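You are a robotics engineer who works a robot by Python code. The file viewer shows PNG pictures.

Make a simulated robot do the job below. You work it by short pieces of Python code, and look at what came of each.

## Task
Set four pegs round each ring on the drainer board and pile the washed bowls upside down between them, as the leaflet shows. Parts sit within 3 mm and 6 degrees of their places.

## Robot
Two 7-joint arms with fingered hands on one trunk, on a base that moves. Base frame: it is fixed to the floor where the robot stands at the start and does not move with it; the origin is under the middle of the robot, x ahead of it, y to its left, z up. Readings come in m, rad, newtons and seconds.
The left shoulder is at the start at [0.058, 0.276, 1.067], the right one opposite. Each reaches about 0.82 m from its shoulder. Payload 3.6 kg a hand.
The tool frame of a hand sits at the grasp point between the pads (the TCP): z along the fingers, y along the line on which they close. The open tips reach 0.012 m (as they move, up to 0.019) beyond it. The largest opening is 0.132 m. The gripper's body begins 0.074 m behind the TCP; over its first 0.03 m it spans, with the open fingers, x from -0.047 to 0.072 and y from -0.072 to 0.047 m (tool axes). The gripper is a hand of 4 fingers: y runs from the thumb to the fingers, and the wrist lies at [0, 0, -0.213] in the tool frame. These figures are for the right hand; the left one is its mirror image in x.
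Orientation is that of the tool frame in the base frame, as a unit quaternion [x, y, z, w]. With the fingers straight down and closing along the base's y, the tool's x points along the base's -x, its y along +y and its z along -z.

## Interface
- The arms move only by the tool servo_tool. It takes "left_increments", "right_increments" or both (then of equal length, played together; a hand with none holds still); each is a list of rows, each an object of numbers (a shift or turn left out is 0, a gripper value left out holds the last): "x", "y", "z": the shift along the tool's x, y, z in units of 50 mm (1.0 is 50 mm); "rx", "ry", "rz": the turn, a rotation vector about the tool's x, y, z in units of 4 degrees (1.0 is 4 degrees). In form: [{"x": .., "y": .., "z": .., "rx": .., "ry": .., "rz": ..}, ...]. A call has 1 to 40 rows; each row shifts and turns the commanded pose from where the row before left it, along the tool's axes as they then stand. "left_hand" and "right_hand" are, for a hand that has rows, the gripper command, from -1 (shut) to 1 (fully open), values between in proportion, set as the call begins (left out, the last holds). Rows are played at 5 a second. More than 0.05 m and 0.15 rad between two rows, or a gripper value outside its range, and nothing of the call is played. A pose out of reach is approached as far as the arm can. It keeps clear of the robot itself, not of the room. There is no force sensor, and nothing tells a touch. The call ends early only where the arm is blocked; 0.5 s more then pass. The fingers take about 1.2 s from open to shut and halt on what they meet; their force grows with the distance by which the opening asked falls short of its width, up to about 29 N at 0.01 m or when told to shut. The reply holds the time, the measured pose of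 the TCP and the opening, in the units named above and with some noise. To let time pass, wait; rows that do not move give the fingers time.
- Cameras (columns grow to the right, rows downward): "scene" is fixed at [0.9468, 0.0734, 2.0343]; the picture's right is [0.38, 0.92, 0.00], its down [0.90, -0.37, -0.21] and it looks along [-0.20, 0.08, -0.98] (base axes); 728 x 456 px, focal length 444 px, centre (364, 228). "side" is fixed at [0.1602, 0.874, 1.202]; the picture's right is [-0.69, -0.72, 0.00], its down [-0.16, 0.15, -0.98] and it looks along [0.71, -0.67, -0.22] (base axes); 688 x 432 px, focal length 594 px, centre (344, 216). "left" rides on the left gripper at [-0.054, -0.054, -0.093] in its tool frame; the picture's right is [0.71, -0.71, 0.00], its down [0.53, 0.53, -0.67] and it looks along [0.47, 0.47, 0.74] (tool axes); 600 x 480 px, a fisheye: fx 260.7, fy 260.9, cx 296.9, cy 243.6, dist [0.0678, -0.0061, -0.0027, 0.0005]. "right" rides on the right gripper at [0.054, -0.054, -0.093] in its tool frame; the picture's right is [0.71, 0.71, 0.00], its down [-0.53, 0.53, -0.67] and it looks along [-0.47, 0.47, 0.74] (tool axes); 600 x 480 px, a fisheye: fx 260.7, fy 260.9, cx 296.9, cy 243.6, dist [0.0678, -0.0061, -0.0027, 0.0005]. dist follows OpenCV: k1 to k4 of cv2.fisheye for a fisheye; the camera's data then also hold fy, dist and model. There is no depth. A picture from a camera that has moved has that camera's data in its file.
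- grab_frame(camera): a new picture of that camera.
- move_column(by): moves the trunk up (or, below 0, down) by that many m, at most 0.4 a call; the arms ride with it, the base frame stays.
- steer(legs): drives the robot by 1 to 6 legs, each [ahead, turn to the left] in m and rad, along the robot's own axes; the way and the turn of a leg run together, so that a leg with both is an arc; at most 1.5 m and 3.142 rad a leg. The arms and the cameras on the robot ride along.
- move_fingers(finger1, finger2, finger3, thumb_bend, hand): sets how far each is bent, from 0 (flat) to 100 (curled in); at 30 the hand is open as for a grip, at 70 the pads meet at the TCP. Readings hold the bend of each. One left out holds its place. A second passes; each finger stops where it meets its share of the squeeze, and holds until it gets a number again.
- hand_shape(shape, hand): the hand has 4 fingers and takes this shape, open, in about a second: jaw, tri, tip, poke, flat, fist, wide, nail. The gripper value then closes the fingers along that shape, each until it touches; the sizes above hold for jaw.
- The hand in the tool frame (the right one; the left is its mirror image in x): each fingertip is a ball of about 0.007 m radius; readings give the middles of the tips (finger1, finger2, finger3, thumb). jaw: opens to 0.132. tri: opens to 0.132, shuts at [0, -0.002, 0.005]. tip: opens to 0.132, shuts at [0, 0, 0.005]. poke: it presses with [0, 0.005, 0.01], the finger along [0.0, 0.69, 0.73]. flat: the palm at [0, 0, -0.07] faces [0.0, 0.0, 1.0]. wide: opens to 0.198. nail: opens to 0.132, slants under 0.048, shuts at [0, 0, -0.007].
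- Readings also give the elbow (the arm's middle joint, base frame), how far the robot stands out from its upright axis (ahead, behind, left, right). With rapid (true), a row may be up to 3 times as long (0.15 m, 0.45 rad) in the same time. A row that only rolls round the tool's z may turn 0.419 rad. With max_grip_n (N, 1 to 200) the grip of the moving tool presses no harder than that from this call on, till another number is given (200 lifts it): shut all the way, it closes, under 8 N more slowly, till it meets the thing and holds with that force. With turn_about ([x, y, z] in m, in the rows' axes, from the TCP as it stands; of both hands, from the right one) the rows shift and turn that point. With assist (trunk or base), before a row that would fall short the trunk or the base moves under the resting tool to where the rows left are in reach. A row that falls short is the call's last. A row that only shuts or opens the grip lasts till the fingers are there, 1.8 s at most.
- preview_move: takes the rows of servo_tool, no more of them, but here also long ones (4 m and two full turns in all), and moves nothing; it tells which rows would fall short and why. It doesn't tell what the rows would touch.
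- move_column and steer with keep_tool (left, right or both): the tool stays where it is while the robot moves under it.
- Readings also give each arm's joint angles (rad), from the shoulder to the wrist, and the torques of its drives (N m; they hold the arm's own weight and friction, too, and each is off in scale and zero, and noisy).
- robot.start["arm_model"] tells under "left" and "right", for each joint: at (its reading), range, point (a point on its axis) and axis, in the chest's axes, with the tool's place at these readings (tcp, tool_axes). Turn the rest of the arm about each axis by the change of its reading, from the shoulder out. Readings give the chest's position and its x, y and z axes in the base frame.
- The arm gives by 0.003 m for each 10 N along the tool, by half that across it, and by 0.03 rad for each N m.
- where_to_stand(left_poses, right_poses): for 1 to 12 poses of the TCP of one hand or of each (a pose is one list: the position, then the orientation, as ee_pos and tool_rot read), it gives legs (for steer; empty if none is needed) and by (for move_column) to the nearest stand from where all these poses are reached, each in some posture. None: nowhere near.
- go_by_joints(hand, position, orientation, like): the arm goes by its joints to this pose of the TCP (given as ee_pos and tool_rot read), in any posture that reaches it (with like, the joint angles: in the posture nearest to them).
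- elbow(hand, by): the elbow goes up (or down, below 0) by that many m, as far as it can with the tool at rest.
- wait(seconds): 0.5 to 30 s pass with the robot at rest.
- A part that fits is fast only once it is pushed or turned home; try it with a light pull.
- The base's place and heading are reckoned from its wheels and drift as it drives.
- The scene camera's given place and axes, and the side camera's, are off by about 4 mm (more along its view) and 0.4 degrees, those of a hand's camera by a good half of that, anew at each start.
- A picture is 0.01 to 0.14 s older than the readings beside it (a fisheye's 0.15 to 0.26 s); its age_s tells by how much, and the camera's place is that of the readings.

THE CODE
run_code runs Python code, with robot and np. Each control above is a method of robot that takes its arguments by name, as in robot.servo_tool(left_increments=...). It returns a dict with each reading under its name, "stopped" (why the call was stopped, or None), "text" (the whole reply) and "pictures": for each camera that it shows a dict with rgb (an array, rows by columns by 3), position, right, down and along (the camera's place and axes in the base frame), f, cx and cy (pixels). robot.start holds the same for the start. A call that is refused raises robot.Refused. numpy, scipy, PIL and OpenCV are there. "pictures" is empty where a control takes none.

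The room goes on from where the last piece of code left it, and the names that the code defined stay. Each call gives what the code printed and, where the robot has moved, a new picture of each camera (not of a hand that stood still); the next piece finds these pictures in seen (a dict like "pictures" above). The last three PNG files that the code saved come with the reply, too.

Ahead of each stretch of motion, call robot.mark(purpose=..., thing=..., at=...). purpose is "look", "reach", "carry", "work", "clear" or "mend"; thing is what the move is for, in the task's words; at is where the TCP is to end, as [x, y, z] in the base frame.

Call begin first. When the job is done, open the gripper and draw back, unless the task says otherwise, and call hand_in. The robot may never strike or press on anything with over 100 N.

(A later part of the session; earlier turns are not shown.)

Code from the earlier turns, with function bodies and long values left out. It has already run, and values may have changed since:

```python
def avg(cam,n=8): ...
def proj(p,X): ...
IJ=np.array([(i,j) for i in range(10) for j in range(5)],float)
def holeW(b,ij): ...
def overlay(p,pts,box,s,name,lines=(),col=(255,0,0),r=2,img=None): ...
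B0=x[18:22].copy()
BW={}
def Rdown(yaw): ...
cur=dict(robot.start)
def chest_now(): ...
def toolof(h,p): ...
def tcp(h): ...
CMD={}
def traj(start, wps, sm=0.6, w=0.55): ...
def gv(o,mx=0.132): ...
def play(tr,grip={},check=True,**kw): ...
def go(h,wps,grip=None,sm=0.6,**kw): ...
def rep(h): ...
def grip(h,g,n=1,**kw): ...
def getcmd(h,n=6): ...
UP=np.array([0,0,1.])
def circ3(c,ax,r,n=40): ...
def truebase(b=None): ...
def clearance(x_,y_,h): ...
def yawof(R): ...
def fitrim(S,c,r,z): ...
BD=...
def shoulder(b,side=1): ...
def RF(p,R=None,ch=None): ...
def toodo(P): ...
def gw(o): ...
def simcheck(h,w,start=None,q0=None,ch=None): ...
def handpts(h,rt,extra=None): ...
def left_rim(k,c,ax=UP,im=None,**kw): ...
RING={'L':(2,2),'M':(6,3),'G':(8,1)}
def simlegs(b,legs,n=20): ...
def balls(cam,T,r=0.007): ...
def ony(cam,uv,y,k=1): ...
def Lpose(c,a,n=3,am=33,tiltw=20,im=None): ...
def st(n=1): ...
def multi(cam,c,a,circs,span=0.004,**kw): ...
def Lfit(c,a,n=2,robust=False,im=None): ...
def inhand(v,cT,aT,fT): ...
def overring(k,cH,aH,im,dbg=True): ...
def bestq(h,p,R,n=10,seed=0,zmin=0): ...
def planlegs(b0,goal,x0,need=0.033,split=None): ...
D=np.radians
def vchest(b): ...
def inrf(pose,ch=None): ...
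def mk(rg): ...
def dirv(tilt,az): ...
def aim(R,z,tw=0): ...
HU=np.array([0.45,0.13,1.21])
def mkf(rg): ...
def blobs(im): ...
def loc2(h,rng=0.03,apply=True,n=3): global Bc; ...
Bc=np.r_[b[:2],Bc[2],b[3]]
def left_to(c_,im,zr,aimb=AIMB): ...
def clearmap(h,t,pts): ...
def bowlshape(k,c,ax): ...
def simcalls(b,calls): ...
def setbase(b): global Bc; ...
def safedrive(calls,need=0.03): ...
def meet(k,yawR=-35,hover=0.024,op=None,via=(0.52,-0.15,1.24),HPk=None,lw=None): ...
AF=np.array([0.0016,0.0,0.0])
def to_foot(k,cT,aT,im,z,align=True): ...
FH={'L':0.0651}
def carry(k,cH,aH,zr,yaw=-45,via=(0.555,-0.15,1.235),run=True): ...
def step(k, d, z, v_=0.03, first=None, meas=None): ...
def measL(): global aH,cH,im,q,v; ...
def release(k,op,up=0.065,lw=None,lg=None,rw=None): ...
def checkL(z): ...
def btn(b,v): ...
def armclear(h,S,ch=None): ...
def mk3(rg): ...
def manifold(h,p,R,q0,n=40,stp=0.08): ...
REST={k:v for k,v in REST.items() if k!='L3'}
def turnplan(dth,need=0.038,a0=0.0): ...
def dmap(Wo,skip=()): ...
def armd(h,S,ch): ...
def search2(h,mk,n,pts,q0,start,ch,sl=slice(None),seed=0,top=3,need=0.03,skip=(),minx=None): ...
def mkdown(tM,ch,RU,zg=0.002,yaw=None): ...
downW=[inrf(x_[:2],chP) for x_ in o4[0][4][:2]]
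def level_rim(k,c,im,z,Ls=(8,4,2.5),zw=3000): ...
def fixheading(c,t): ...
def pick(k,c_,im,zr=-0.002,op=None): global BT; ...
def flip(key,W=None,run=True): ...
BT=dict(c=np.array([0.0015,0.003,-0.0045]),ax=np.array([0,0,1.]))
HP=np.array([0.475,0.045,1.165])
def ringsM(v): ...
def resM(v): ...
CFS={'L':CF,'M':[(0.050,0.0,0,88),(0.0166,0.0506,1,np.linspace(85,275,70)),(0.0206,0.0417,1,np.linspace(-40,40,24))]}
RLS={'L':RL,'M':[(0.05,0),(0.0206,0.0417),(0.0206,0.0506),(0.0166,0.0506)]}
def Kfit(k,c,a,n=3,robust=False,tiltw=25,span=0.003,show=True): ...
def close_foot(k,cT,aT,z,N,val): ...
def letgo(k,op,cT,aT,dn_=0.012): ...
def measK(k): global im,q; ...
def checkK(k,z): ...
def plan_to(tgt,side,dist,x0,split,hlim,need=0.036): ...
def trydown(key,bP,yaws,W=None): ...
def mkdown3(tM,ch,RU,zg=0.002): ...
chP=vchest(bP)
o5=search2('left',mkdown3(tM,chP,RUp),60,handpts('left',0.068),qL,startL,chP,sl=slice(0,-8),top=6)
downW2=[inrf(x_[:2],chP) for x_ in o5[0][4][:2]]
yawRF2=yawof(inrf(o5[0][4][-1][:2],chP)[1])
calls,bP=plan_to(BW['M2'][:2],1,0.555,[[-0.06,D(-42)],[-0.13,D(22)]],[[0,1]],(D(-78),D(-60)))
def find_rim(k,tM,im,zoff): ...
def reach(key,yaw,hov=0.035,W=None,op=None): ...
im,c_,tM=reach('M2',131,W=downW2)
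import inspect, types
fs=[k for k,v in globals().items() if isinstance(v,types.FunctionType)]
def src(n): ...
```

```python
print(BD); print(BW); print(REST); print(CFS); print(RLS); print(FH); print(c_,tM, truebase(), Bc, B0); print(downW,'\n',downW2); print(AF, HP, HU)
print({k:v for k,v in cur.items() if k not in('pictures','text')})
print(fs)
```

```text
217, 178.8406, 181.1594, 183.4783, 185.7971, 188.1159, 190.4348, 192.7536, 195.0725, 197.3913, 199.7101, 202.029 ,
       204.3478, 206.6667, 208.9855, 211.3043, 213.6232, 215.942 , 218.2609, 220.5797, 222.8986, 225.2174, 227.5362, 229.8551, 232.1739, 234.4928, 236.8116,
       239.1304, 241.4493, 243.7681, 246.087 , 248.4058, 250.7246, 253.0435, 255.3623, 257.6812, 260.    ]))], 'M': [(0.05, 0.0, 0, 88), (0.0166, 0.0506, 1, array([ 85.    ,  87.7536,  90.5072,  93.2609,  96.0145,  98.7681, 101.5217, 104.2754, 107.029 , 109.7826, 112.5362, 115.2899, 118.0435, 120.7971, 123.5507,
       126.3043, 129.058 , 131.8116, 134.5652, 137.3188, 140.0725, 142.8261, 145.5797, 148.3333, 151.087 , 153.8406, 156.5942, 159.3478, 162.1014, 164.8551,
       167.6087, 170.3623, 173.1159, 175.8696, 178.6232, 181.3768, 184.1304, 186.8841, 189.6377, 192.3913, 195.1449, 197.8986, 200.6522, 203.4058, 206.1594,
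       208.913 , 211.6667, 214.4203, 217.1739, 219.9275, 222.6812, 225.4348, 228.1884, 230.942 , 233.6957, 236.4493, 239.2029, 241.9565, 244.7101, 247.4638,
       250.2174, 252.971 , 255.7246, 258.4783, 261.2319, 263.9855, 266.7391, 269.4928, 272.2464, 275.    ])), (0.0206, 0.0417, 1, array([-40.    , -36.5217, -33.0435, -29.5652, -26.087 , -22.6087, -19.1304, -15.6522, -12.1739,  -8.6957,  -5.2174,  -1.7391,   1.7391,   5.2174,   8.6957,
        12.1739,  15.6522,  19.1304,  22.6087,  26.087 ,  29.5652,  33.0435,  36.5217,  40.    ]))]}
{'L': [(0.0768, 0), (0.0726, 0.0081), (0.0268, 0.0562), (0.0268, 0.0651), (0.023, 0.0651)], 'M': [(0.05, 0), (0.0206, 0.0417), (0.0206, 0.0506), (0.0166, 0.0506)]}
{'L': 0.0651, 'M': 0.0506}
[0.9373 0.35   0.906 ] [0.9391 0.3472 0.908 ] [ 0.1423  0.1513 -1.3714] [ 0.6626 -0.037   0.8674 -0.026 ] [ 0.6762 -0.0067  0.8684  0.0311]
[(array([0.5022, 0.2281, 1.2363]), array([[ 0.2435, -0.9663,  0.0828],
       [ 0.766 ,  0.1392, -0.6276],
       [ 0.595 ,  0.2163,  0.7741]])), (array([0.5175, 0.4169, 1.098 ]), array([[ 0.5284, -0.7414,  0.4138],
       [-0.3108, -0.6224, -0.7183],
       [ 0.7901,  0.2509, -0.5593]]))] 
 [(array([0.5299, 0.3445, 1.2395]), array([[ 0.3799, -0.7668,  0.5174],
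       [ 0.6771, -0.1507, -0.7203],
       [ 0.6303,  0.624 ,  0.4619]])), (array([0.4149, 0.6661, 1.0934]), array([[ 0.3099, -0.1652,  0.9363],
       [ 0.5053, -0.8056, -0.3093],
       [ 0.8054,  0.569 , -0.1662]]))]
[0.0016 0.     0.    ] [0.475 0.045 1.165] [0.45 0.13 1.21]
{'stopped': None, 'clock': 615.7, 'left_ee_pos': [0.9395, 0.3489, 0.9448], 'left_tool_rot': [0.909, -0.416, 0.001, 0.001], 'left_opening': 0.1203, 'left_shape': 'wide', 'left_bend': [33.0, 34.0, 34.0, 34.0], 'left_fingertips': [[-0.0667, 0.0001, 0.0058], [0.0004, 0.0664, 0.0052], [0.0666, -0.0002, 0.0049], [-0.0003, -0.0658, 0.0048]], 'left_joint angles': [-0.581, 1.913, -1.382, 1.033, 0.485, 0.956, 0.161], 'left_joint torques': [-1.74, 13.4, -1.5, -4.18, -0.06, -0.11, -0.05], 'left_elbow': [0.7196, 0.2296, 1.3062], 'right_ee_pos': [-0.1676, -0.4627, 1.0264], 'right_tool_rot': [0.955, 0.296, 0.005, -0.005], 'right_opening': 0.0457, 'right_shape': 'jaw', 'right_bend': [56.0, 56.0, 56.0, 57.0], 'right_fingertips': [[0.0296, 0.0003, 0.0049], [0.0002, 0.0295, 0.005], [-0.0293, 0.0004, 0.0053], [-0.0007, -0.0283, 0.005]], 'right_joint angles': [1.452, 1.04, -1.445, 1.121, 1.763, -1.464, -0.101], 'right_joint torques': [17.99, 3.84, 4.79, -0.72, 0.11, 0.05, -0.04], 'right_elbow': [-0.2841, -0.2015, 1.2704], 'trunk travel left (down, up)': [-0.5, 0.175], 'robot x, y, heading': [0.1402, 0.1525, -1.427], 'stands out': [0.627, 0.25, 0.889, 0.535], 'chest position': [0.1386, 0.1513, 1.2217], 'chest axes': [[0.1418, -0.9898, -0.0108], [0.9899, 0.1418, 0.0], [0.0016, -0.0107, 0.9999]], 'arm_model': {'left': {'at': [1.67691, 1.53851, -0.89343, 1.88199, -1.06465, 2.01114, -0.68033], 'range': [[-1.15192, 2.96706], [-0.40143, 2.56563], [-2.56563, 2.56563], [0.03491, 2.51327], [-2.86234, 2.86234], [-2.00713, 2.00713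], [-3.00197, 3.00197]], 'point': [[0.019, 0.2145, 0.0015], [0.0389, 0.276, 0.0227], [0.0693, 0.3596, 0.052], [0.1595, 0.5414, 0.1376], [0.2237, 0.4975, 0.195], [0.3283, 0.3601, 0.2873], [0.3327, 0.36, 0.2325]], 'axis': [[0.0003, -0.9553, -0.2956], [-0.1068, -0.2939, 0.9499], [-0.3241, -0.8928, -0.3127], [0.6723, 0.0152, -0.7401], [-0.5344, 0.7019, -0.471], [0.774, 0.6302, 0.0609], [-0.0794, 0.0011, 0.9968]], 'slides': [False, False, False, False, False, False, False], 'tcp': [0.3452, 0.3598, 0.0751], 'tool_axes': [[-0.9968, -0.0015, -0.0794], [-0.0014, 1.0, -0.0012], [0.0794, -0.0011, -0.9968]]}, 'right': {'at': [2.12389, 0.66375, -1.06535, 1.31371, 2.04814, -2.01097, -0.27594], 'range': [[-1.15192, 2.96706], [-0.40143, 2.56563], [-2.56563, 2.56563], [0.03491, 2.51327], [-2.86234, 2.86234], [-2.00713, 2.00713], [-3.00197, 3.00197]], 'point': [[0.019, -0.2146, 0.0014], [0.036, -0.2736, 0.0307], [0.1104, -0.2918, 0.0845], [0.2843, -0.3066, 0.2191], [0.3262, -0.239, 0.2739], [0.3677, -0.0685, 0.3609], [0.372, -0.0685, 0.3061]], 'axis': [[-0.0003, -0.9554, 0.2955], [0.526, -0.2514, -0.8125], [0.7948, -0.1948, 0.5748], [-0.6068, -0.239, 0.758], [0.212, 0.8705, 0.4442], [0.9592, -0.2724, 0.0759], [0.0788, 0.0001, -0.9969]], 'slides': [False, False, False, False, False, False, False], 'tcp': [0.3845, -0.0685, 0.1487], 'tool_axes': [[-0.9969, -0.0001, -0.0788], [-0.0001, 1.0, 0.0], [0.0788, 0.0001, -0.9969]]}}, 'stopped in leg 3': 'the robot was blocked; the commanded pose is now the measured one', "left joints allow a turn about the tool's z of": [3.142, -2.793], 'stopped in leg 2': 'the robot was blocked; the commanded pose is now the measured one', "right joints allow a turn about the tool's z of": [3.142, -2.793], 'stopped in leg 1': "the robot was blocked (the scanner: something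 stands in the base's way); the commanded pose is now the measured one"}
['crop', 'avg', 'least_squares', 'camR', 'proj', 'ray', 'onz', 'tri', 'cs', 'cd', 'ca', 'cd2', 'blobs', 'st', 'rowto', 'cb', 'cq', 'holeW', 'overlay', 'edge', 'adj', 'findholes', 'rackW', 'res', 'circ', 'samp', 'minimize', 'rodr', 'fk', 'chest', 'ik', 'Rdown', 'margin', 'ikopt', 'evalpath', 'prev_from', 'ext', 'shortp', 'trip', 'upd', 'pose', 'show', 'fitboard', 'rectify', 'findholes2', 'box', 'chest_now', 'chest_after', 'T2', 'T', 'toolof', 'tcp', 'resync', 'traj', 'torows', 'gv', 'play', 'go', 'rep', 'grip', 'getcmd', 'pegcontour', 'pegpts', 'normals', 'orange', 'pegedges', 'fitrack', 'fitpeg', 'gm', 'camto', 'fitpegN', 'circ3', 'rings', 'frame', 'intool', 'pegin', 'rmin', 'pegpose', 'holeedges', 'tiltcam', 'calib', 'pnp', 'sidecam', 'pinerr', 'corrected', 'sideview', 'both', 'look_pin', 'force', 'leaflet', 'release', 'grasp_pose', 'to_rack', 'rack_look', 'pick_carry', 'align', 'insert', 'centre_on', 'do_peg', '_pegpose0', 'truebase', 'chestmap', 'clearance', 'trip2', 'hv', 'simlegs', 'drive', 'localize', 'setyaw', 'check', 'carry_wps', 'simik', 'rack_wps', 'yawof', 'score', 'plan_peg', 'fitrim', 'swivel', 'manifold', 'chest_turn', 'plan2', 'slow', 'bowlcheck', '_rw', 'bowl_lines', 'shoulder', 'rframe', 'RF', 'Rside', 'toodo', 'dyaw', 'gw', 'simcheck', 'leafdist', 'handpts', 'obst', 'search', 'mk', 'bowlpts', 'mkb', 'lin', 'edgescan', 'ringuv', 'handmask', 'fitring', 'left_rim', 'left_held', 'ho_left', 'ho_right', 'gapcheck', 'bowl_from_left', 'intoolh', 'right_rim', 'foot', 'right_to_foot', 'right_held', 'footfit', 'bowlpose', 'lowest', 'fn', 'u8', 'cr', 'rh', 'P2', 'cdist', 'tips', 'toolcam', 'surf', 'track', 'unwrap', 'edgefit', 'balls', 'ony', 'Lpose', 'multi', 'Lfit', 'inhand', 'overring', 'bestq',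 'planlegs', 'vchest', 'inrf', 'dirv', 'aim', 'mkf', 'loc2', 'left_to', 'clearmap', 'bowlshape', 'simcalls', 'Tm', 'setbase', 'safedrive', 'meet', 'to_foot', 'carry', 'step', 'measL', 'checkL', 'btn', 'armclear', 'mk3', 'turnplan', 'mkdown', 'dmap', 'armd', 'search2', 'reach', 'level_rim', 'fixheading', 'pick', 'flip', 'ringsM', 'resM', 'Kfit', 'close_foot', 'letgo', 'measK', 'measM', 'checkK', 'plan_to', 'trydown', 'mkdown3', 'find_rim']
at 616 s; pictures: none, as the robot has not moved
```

```python
print(BD); print(BW); print(REST); print(RING)
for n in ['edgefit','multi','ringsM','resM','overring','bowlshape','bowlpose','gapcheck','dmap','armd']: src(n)
print([ (c[0],c[1],c[2], (c[3] if np.isscalar(c[3]) else (c[3][0],c[3][-1],len(c[3])))) for c in CFS['L']])
```

```text
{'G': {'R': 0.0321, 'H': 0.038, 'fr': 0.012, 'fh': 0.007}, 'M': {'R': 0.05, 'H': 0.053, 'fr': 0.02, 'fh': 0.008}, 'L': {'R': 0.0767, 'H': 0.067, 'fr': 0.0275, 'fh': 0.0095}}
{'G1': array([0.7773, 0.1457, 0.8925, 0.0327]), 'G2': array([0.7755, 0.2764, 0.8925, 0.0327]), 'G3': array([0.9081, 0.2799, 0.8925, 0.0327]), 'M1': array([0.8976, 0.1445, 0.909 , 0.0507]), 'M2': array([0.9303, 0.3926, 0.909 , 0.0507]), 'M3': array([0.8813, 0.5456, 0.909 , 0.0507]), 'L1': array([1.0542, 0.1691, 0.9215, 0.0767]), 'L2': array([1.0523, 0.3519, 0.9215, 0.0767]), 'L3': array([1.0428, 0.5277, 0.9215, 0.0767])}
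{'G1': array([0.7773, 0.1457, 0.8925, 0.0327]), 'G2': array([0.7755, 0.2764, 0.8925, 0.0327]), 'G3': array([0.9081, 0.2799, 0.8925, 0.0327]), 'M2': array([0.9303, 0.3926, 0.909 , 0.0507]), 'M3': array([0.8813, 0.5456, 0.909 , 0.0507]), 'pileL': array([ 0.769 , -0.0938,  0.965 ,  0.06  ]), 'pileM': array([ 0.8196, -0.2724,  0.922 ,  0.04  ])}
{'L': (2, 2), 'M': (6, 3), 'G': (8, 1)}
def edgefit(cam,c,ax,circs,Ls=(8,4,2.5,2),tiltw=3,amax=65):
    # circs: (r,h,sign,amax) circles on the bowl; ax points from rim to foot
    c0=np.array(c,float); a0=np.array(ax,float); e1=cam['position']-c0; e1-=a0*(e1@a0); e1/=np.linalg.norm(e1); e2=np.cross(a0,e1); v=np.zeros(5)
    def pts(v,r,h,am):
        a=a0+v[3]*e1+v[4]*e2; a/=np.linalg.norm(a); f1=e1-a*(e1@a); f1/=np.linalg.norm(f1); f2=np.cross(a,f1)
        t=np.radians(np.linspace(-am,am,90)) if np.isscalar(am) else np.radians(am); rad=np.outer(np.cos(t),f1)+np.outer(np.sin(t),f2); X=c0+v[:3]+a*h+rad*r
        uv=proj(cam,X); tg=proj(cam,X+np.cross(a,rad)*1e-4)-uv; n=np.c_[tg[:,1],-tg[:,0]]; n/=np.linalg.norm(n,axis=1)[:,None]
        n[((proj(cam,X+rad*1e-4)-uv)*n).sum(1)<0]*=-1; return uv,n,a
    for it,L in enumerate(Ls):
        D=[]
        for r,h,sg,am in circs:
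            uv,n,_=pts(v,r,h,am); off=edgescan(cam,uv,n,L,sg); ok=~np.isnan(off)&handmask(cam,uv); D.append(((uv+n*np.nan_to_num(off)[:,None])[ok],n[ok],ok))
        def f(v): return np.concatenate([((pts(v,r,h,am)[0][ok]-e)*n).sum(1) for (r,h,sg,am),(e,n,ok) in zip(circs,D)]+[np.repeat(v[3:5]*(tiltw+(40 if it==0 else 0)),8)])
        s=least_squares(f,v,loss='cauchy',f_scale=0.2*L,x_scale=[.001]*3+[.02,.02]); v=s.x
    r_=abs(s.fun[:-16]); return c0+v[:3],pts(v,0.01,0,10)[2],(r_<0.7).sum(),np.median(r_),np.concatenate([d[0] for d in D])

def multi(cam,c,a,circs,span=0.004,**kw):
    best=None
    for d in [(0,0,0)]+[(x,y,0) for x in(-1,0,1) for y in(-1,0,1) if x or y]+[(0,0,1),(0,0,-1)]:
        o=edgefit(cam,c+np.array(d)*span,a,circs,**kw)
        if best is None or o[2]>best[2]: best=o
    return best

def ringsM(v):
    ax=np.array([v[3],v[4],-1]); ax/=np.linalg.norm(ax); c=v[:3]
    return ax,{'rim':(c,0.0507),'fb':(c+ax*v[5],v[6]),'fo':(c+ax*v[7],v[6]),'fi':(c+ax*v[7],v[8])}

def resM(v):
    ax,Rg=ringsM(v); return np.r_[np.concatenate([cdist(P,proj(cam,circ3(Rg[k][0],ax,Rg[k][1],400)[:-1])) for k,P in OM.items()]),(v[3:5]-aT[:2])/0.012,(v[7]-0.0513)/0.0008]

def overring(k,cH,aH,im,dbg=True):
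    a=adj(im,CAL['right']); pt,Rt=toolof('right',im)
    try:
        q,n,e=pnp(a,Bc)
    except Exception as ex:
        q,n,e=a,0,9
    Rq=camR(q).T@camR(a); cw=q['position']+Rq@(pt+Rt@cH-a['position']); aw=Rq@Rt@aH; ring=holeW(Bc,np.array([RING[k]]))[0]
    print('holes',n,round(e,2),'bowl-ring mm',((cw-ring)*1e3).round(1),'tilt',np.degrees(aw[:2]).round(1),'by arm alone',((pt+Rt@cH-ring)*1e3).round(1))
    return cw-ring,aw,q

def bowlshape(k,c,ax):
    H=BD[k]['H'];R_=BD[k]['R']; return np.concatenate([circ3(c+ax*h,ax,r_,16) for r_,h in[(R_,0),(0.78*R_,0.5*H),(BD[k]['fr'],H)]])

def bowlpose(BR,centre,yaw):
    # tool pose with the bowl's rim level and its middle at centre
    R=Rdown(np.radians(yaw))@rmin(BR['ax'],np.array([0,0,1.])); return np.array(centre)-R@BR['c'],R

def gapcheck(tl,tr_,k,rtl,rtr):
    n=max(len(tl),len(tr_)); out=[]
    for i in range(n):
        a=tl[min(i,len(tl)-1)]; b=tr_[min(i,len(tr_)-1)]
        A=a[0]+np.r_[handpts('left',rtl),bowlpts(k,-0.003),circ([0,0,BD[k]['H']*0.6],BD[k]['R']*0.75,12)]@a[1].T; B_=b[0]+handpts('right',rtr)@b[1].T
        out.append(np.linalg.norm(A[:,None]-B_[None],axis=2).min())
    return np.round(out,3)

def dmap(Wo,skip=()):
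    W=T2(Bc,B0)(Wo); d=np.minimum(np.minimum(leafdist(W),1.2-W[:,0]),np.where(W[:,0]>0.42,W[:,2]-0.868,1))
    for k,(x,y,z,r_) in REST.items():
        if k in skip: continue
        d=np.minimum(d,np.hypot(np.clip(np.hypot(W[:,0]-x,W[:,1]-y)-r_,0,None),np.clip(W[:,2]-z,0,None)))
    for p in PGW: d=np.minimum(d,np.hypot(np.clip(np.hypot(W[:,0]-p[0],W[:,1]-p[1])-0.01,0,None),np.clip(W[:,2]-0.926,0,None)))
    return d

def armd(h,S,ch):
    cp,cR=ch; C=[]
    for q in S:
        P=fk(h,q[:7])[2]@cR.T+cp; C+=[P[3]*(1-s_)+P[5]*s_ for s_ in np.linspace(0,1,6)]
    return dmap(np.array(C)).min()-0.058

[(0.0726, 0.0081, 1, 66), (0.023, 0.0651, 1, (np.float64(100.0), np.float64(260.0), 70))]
at 616 s; pictures: none, as the robot has not moved
```

```python
def pick(k,c_,im,zr=-0.002,op=None,N=20):
    global BT
    pg_=left_to(c_,im,zr-0.0005,np.array([0.0017,0.002,0])); p0=CMD['left'][0]
    go('left',[(np.r_[pg_[:2],pg_[2]+0.02],None,0.06),(pg_,None,0.05)],grip=gw(op or 2*BD[k]['R']+0.016))
    im=avg('left',2); c_,e=level_rim(k,c_,im,c_[2],Ls=(4,2.5),zw=300)
    grip('left',gw(2*BD[k]['R']-0.03),n=6,max_grip_n=N); print((np.array(cur['left_fingertips'])*1e3).round(1).tolist())
    im,c_,a_,e=left_rim(k,c_,tiltw=30,Ls=(4,2.5),sign=0); pt,Rt=toolof('left',im); BT=dict(c=Rt.T@(c_-pt),ax=Rt.T@a_)
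    robot.mark(purpose='carry',thing={'M':'medium bowl','G':'green bowl'}[k],at=[float(x) for x in RF(HU)[0]])
    go('left',[(pg_+[0,0,0.003],None,0.01),(pg_+[0,0,0.014],None,0.03)],check=False)
    pt,Rt=tcp('left'); im,c_,a_,e=left_rim(k,pt+Rt@BT['c'],Rt@BT['ax'],tiltw=30,Ls=(4,2.5),sign=0); pt,Rt=toolof('left',im); BT=dict(c=Rt.T@(c_-pt),ax=Rt.T@a_)
    print((np.array(cur['left_fingertips'])*1e3).round(1).tolist())
    overlay(im,e,(130,60,470,360),3,'r.png',r=1,lines=[proj(im,circ3(c_,a_,BD[k]['R'],100))])
fixheading(c_,tM)
robot.mark(purpose='reach',thing='medium bowl',at=[float(x) for x in c_])
pick('M',c_,im,N=22)
flip('M2',W=downW2,run=False)
```

```text
base [ 0.1434  0.1517 -1.3752]
left tcp [0.9362 0.3519 0.9031] err mm [-2.2  0.5  1.8] rot err deg [-0.23 -0.18 -0.28] open 0.1152 t 617.7
rim [0.9362 0.3475 0.9067] in tool [ 3.4  2.9 -3.6] 88 0.23
left tcp [0.9375 0.3535 0.9014] err mm [-1.   2.1  0.1] rot err deg [-0.12 -0.16 -0.14] open 0.0866 t 620.4
[[-48.0, 0.1, 5.2], [-0.2, 49.6, 5.1], [49.8, -0.7, 4.9], [-0.1, -49.9, 4.4]]
rim [0.9358 0.3472 0.9065] in tool [ 3.7  5.4 -5. ] axis deg [1.2 3. ] R 0.0500 60 0.53
left tcp [0.9374 0.3515 0.9169] err mm [-1.1  0.2  1.6] rot err deg [-0.09 -0.17 -0.17] open 0.0866 t 622.7
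rim [0.9357 0.3454 0.9221] in tool [ 3.6  5.3 -5.2] axis deg [1.3 3.2] R 0.0500 61 0.48
[[-48.0, 0.1, 5.2], [-0.2, 49.6, 5.1], [49.8, -0.7, 4.9], [-0.1, -49.9, 4.4]]
left margin 0.30 step 0.12 err 0.000 [ 0.63  0.38 -0.72  1.44  0.56  1.36 -0.54] elbow min z 1.00
rows 38 arm 0.072 hand 0.065 min x before it is past 125 deg 0.56
at 623 s; pictures: scene, left, side, r.png
```

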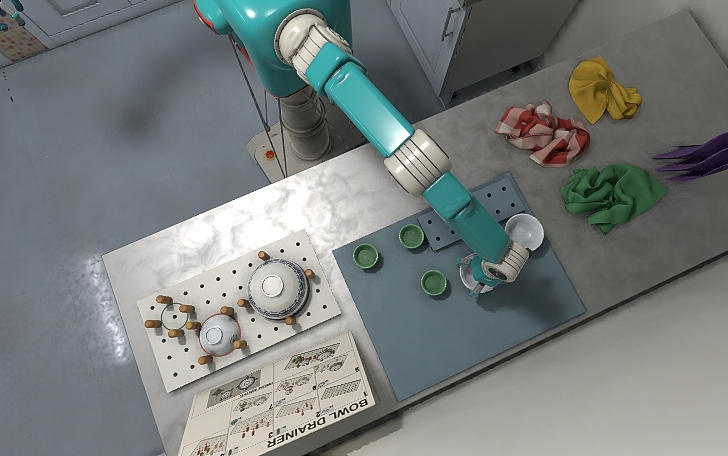

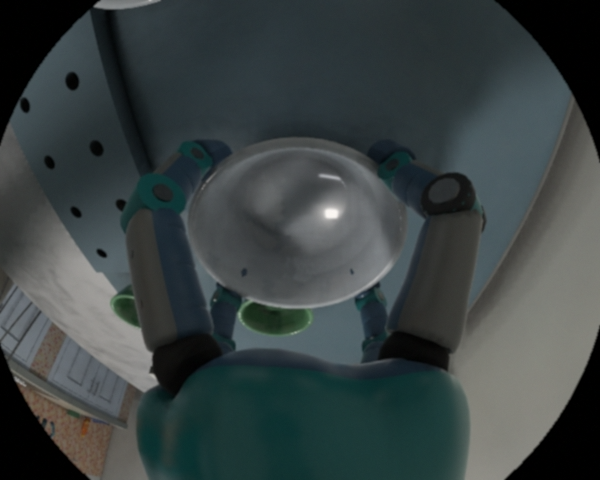

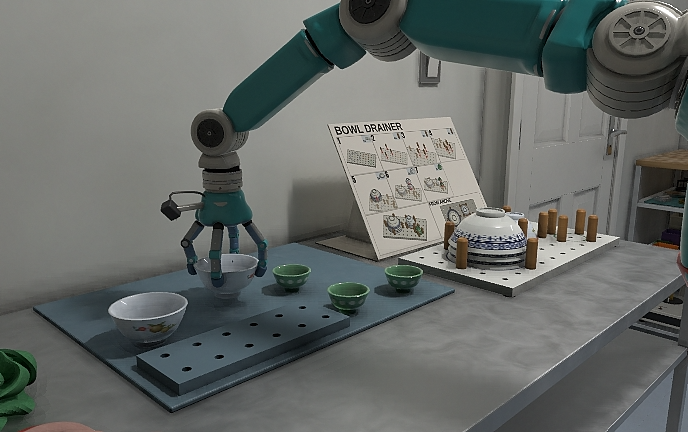

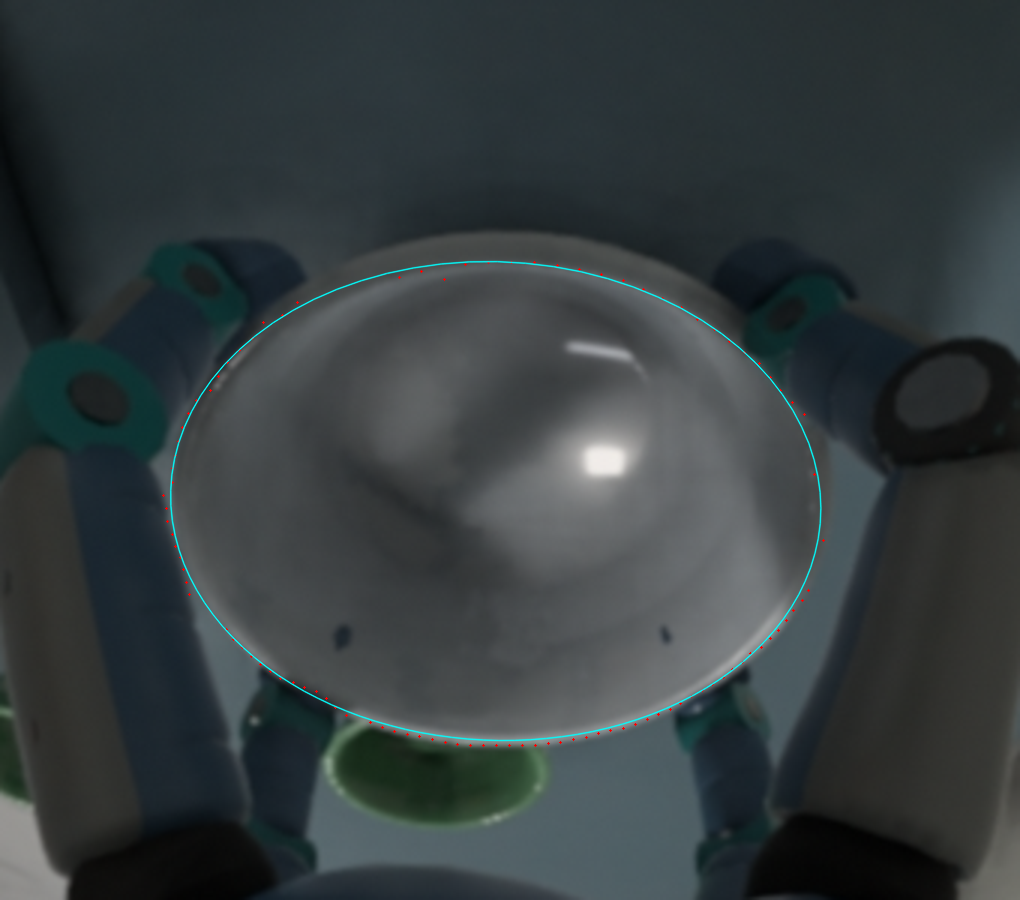

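```python
flip('M2',W=downW2)
print(truebase(), clearance(*truebase()))
ringR=holeW(B0,np.array([RING['M']]))[0][:2]; print(ringR)
```

```text
left margin 0.30 step 0.12 err 0.000 [ 0.63  0.38 -0.72  1.44  0.56  1.36 -0.54] elbow min z 1.00
rows 38 arm 0.072 hand 0.065 min x before it is past 125 deg 0.56
left tcp [ 0.3292 -0.2795  1.2065] err mm [-2.2 -4.  -3.5] rot err deg [0.19 0.07 0.17] open 0.0852 t 630.5
[0.635, 0.375, -0.721, 1.435, 0.564, 1.363, -0.546] [[-48.0, 0.1, 5.2], [0.0, 48.1, 5.0], [47.9, 0.2, 5.9], [0.2, -49.6, 4.8]]
rim [ 0.3341 -0.2747  1.2008] in tool [ 3.5  4.9 -6.6] axis deg [1.9 3.8] R 0.0500 52 0.57
[ 0.1436  0.1512 -1.3749] 0.08422050887472704
[ 0.8196 -0.2724]
at 631 s; pictures: scene, left, side
```

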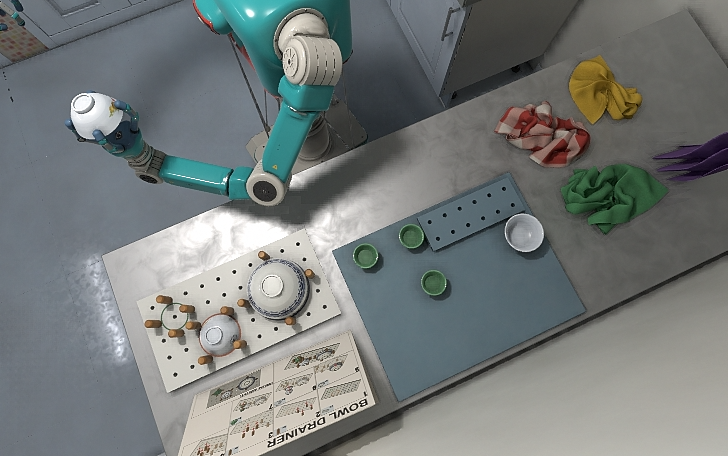

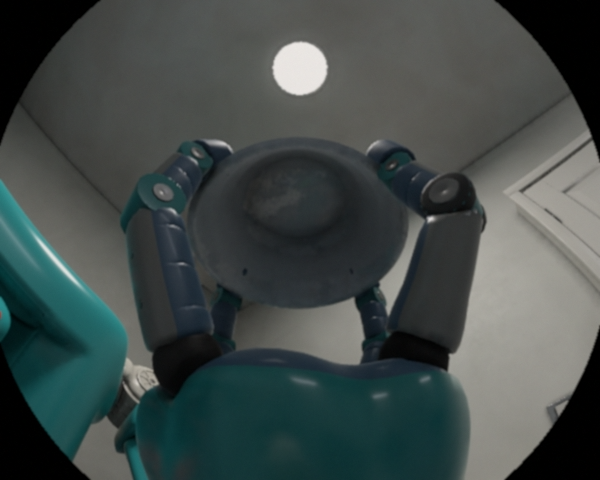

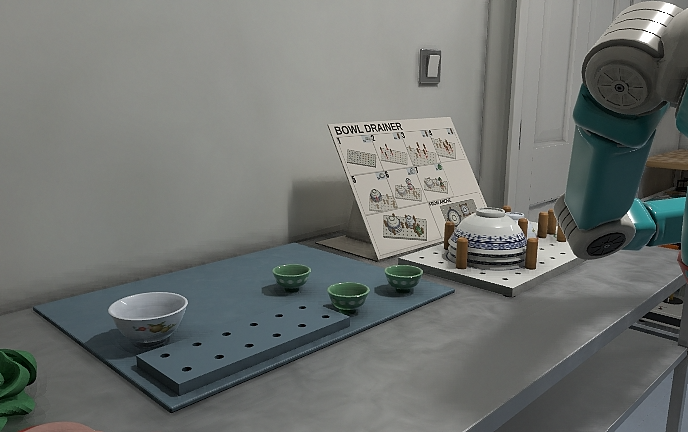

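```python
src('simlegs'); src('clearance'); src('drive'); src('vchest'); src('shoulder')
calls,b=plan_to(ringR,'right' if False else -1,0.57,[[0.0,0.9],[0.05,0.9]],[[0],[1]],(D(20),D(30)))
print(shoulder(b,-1))
```

```text
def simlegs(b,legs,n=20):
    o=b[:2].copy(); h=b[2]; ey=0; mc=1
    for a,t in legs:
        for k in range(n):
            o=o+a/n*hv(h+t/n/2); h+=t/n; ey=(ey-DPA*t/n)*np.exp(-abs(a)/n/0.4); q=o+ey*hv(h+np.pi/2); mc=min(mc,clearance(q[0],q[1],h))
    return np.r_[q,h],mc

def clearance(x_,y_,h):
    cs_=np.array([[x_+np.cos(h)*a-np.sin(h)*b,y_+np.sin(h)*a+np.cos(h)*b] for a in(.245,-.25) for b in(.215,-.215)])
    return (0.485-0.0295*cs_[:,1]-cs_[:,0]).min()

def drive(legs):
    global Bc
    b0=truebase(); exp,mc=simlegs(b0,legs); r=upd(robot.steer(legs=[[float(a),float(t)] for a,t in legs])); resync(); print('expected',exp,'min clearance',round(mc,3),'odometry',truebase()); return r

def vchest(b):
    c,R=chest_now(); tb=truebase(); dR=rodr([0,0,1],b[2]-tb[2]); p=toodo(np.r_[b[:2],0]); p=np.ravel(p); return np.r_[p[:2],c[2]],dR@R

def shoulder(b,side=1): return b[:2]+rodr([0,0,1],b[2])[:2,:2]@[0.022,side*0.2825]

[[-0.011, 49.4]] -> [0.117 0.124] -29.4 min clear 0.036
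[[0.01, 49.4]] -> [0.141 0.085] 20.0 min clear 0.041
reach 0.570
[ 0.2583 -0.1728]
at 631 s; pictures: none, as the robot has not moved
```

```python
def turnclear(calls):
    b=truebase(); out=[]
    qL=np.array([cur['left_joint angles']]); qR=np.array([cur['right_joint angles']])
    for c in calls:
        for a,t in c:
            for s_ in np.linspace(0.1,1,10):
                bb,_=simlegs(b,np.array([[a*s_,t*s_]])); ch=vchest(bb)
                hp=[RF(*inrf(CMD[h]),ch=ch) for h in('left','right')]
                out.append((armd('left',qL,ch),armd('right',qR,ch),dmap(hp[0][0]+handpts('left',0.06)@hp[0][1].T).min(),dmap(hp[1][0]+handpts('right',0.04)@hp[1][1].T).min()))
            b,_=simlegs(b,np.array([[a,t]]))
    m=np.min(out,0); print('left arm, right arm, left hand, right hand clear',m.round(3)); return m
m=turnclear(calls)
if m.min()>0.02:
    robot.mark(purpose='carry',thing='medium bowl to the red ring',at=[float(x) for x in RF(HU,ch=vchest(b))[0]])
    safedrive(calls)
    tb=truebase(); setbase(tb+[0,0,-0.015]); loc2('right')
    for h in('left','right'): CMD[h]=getcmd(h)
    print(np.linalg.norm(shoulder(truebase(),-1)-ringR))
```

```text
left arm, right arm, left hand, right hand clear [0.075 0.219 0.114 0.053]
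expected [ 0.1173  0.1243 -0.5127] min clearance 0.036 odometry [ 0.1217  0.1257 -0.4998]
expected [0.146  0.0868 0.3617] min clearance 0.035 odometry [0.1429 0.0873 0.3791]
right holes 17 0.99 [ 0.6689 -0.0221  0.871   0.0045] was [ 0.664  -0.0273  0.8674 -0.0071] base [0.1393 0.0881 0.3525]
base [0.1429 0.0873] 20.9 clearance 0.037
0.5650584914120832
at 637 s; pictures: scene, right, left, side
```

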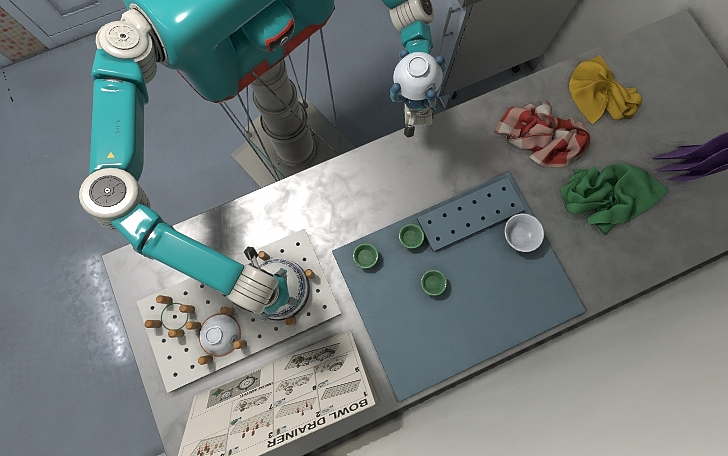

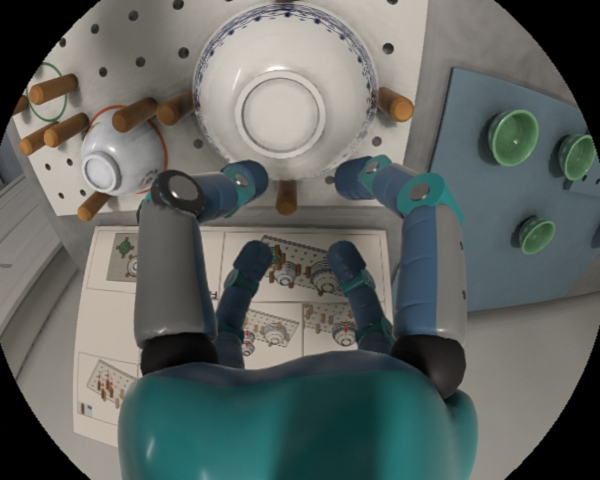

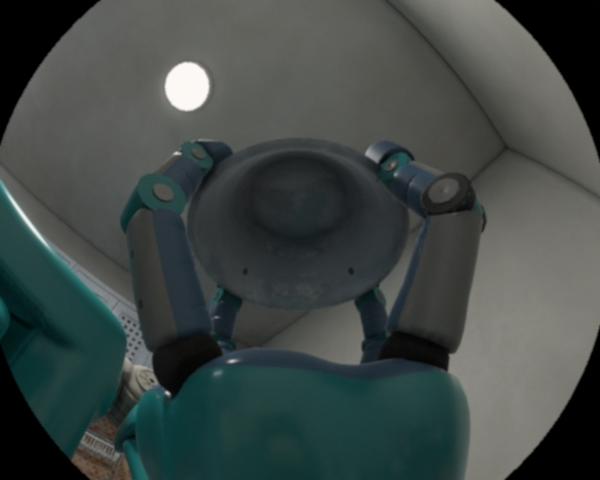

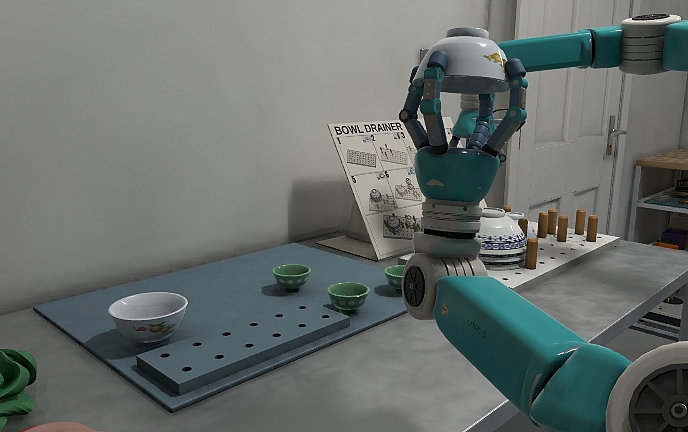

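```python
im,b=loc2('right',n=4)
overlay(im,proj(im,holeW(b,IJ)),(0,0,480,260),2.5,'r.png',r=2)
Bc=np.r_[b[:2],Bc[2],b[3]]; print(truebase())
BT=dict(c=np.array([0.0015,0.003,-0.0045]),ax=np.array([0,0,1.]))
tl,tr,f=meet('M',via=(0.52,-0.15,1.23)); print(len(tl),len(tr)); clearmap('right',tr,handpts('right',0.04))
```

```text
right holes 17 0.99 [ 0.6689 -0.0221  0.871   0.0045] was [ 0.664  -0.0273  0.8674 -0.0071] base [0.1393 0.0881 0.3524]
base [0.1429 0.0873] 20.9 clearance 0.037
[0.1393 0.0881 0.3524]
left margin 0.44 step 0.07 err 0.000 [ 0.78  0.11 -0.79  0.98  0.5   1.57 -0.55] elbow min z 1.00
right margin 0.33 step 0.08 err 0.000 [ 1.98  0.41 -1.28  1.06  2.   -1.62  0.49] elbow min z 1.27
[0.414 0.393 0.354 0.309 0.268 0.233 0.187 0.147 0.121 0.101 0.074 0.05  0.04  0.038 0.037 0.036 0.031 0.03 ]
10 18
{'pileL': 0.056}
at 637 s; pictures: r.png
```

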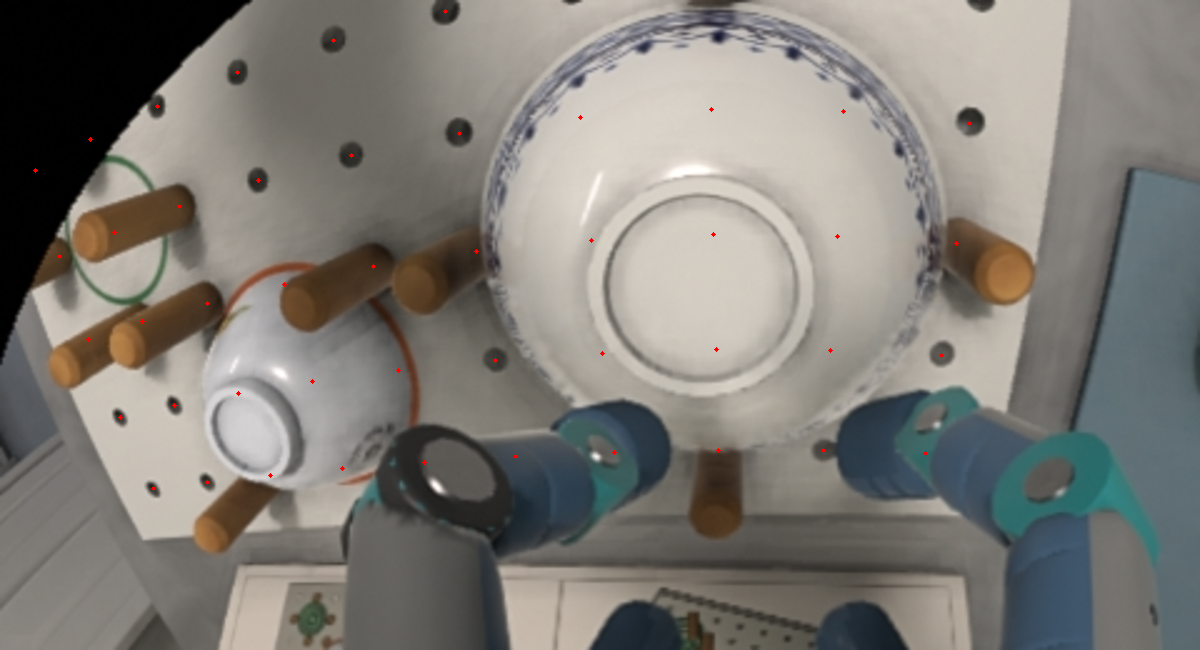

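```python
robot.mark(purpose='reach',thing='medium bowl, by its foot',at=[float(x) for x in f])
play({'left':tl,'right':tr},{'right':gv(0.054)}); rep('left'); rep('right')
pl,Rl=tcp('left'); pr,Rr=tcp('right'); c=Rr.T@(pl+Rl@BT['c']-pr); a=Rr.T@Rl[:,2]; print((c*1e3).round(1),a)
cT,aT,im,cam=Kfit('M',c,a,robust=True)
```

```text
left tcp [0.5688 0.2828 1.1647] err mm [-1.5  1.2 -0.3] rot err deg [-0.01  0.43 -0.07] open 0.0843 t 641.5
right tcp [0.5708 0.269  1.2354] err mm [-0.4 -2.1  0.3] rot err deg [-0.03  0.26 -0.18] open 0.054 t 641.5
[ 2.5  2.1 76.5] [-0.0027  0.0017 -1.    ]
rim [ 0.3  2.4 75.4] foot [ 0.6  1.7 24.8] [ 0.4 -0.7] 162 0.18 tips [[33.7, -0.2, 5.0], [0.3, 34.2, 4.3], [-34.4, -0.6, 5.4], [-0.6, -34.2, 5.1]] 641.5
at 641 s; pictures: scene, right, left, side, r.png
```

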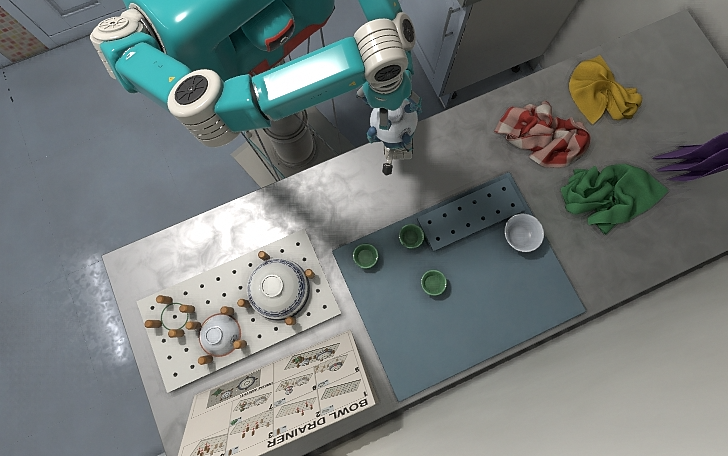

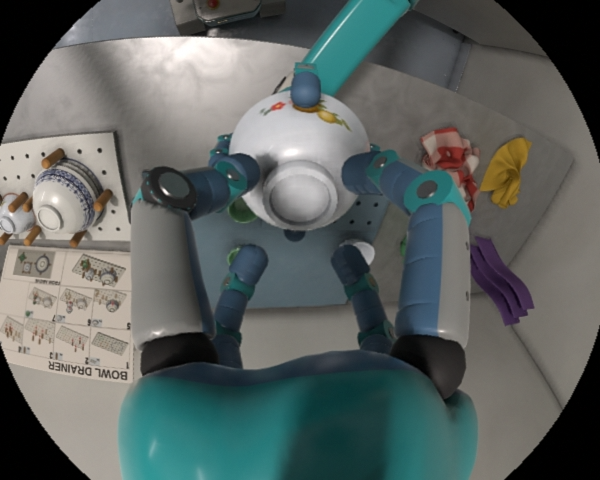

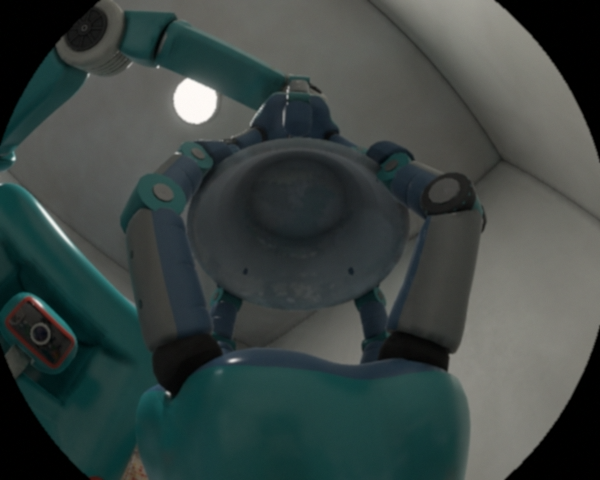

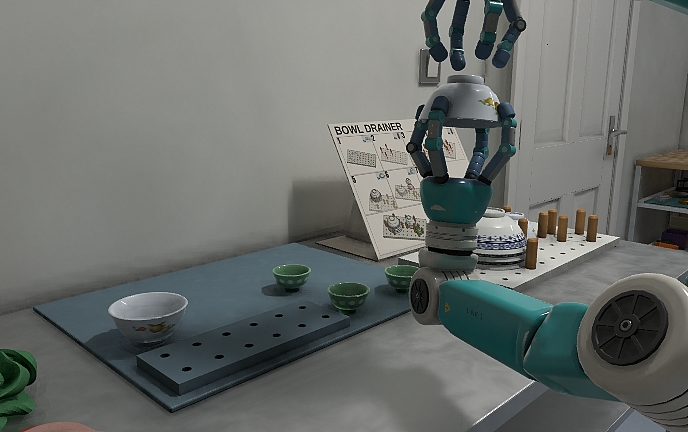

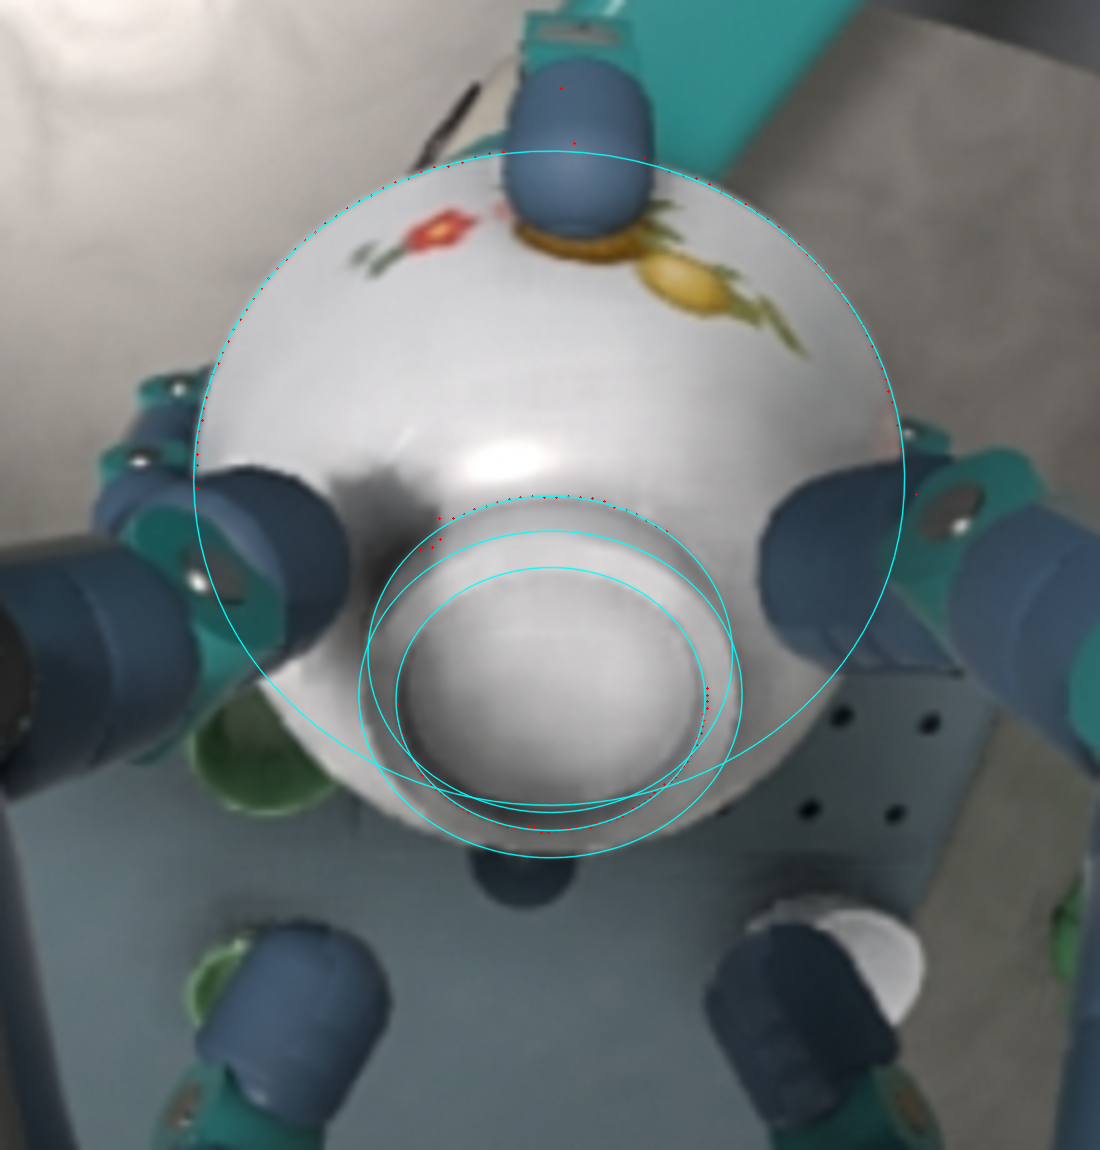

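```python
p,R,cw,aw=to_foot('M',cT,aT,im,0.0025,align=False)
go('right',[(p,R,0.04)],grip=gv(0.049),check=False)
pr,Rr=tcp('right'); cT,aT,im,cam=Kfit('M',Rr.T@(cw-pr),Rr.T@aw)
ft=cT+aT*FH['M']
if np.hypot(ft[0]-0.0015,ft[1])<0.004 and -0.001<ft[2]<0.005:
    cT,aT,im,cam=close_foot('M',cT,aT,0.0012,20,gv(0.014))
```

```text
right tcp [0.5707 0.2738 1.2128] err mm [-0.9 -1.9 -0.4] rot err deg [-0.06  0.32 -0.1 ] open 0.0494 t 643.2
rim [ 0.6  0.1 54.6] foot [ 1.2 -0.5  4. ] [ 0.7 -0.8] 161 0.16 tips [[29.9, -0.4, 5.2], [0.6, 30.1, 5.6], [-30.7, -0.2, 4.6], [-0.1, -31.3, 5.0]] 643.2
right tcp [0.5709 0.2743 1.2111] err mm [-0.5 -1.8  0.7] rot err deg [-0.1  0.2 -0. ] open 0.0372 t 644.5
rim [ 0.6 -0.3 52.4] foot [ 1.2 -1.   1.9] [ 0.7 -0.8] 144 0.17 tips [[22.8, 0.0, 5.0], [0.0, 24.4, 5.0], [-26.5, 0.7, 5.6], [-0.2, -24.9, 5.1]] 644.5
at 645 s; pictures: scene, right, side, r.png
```

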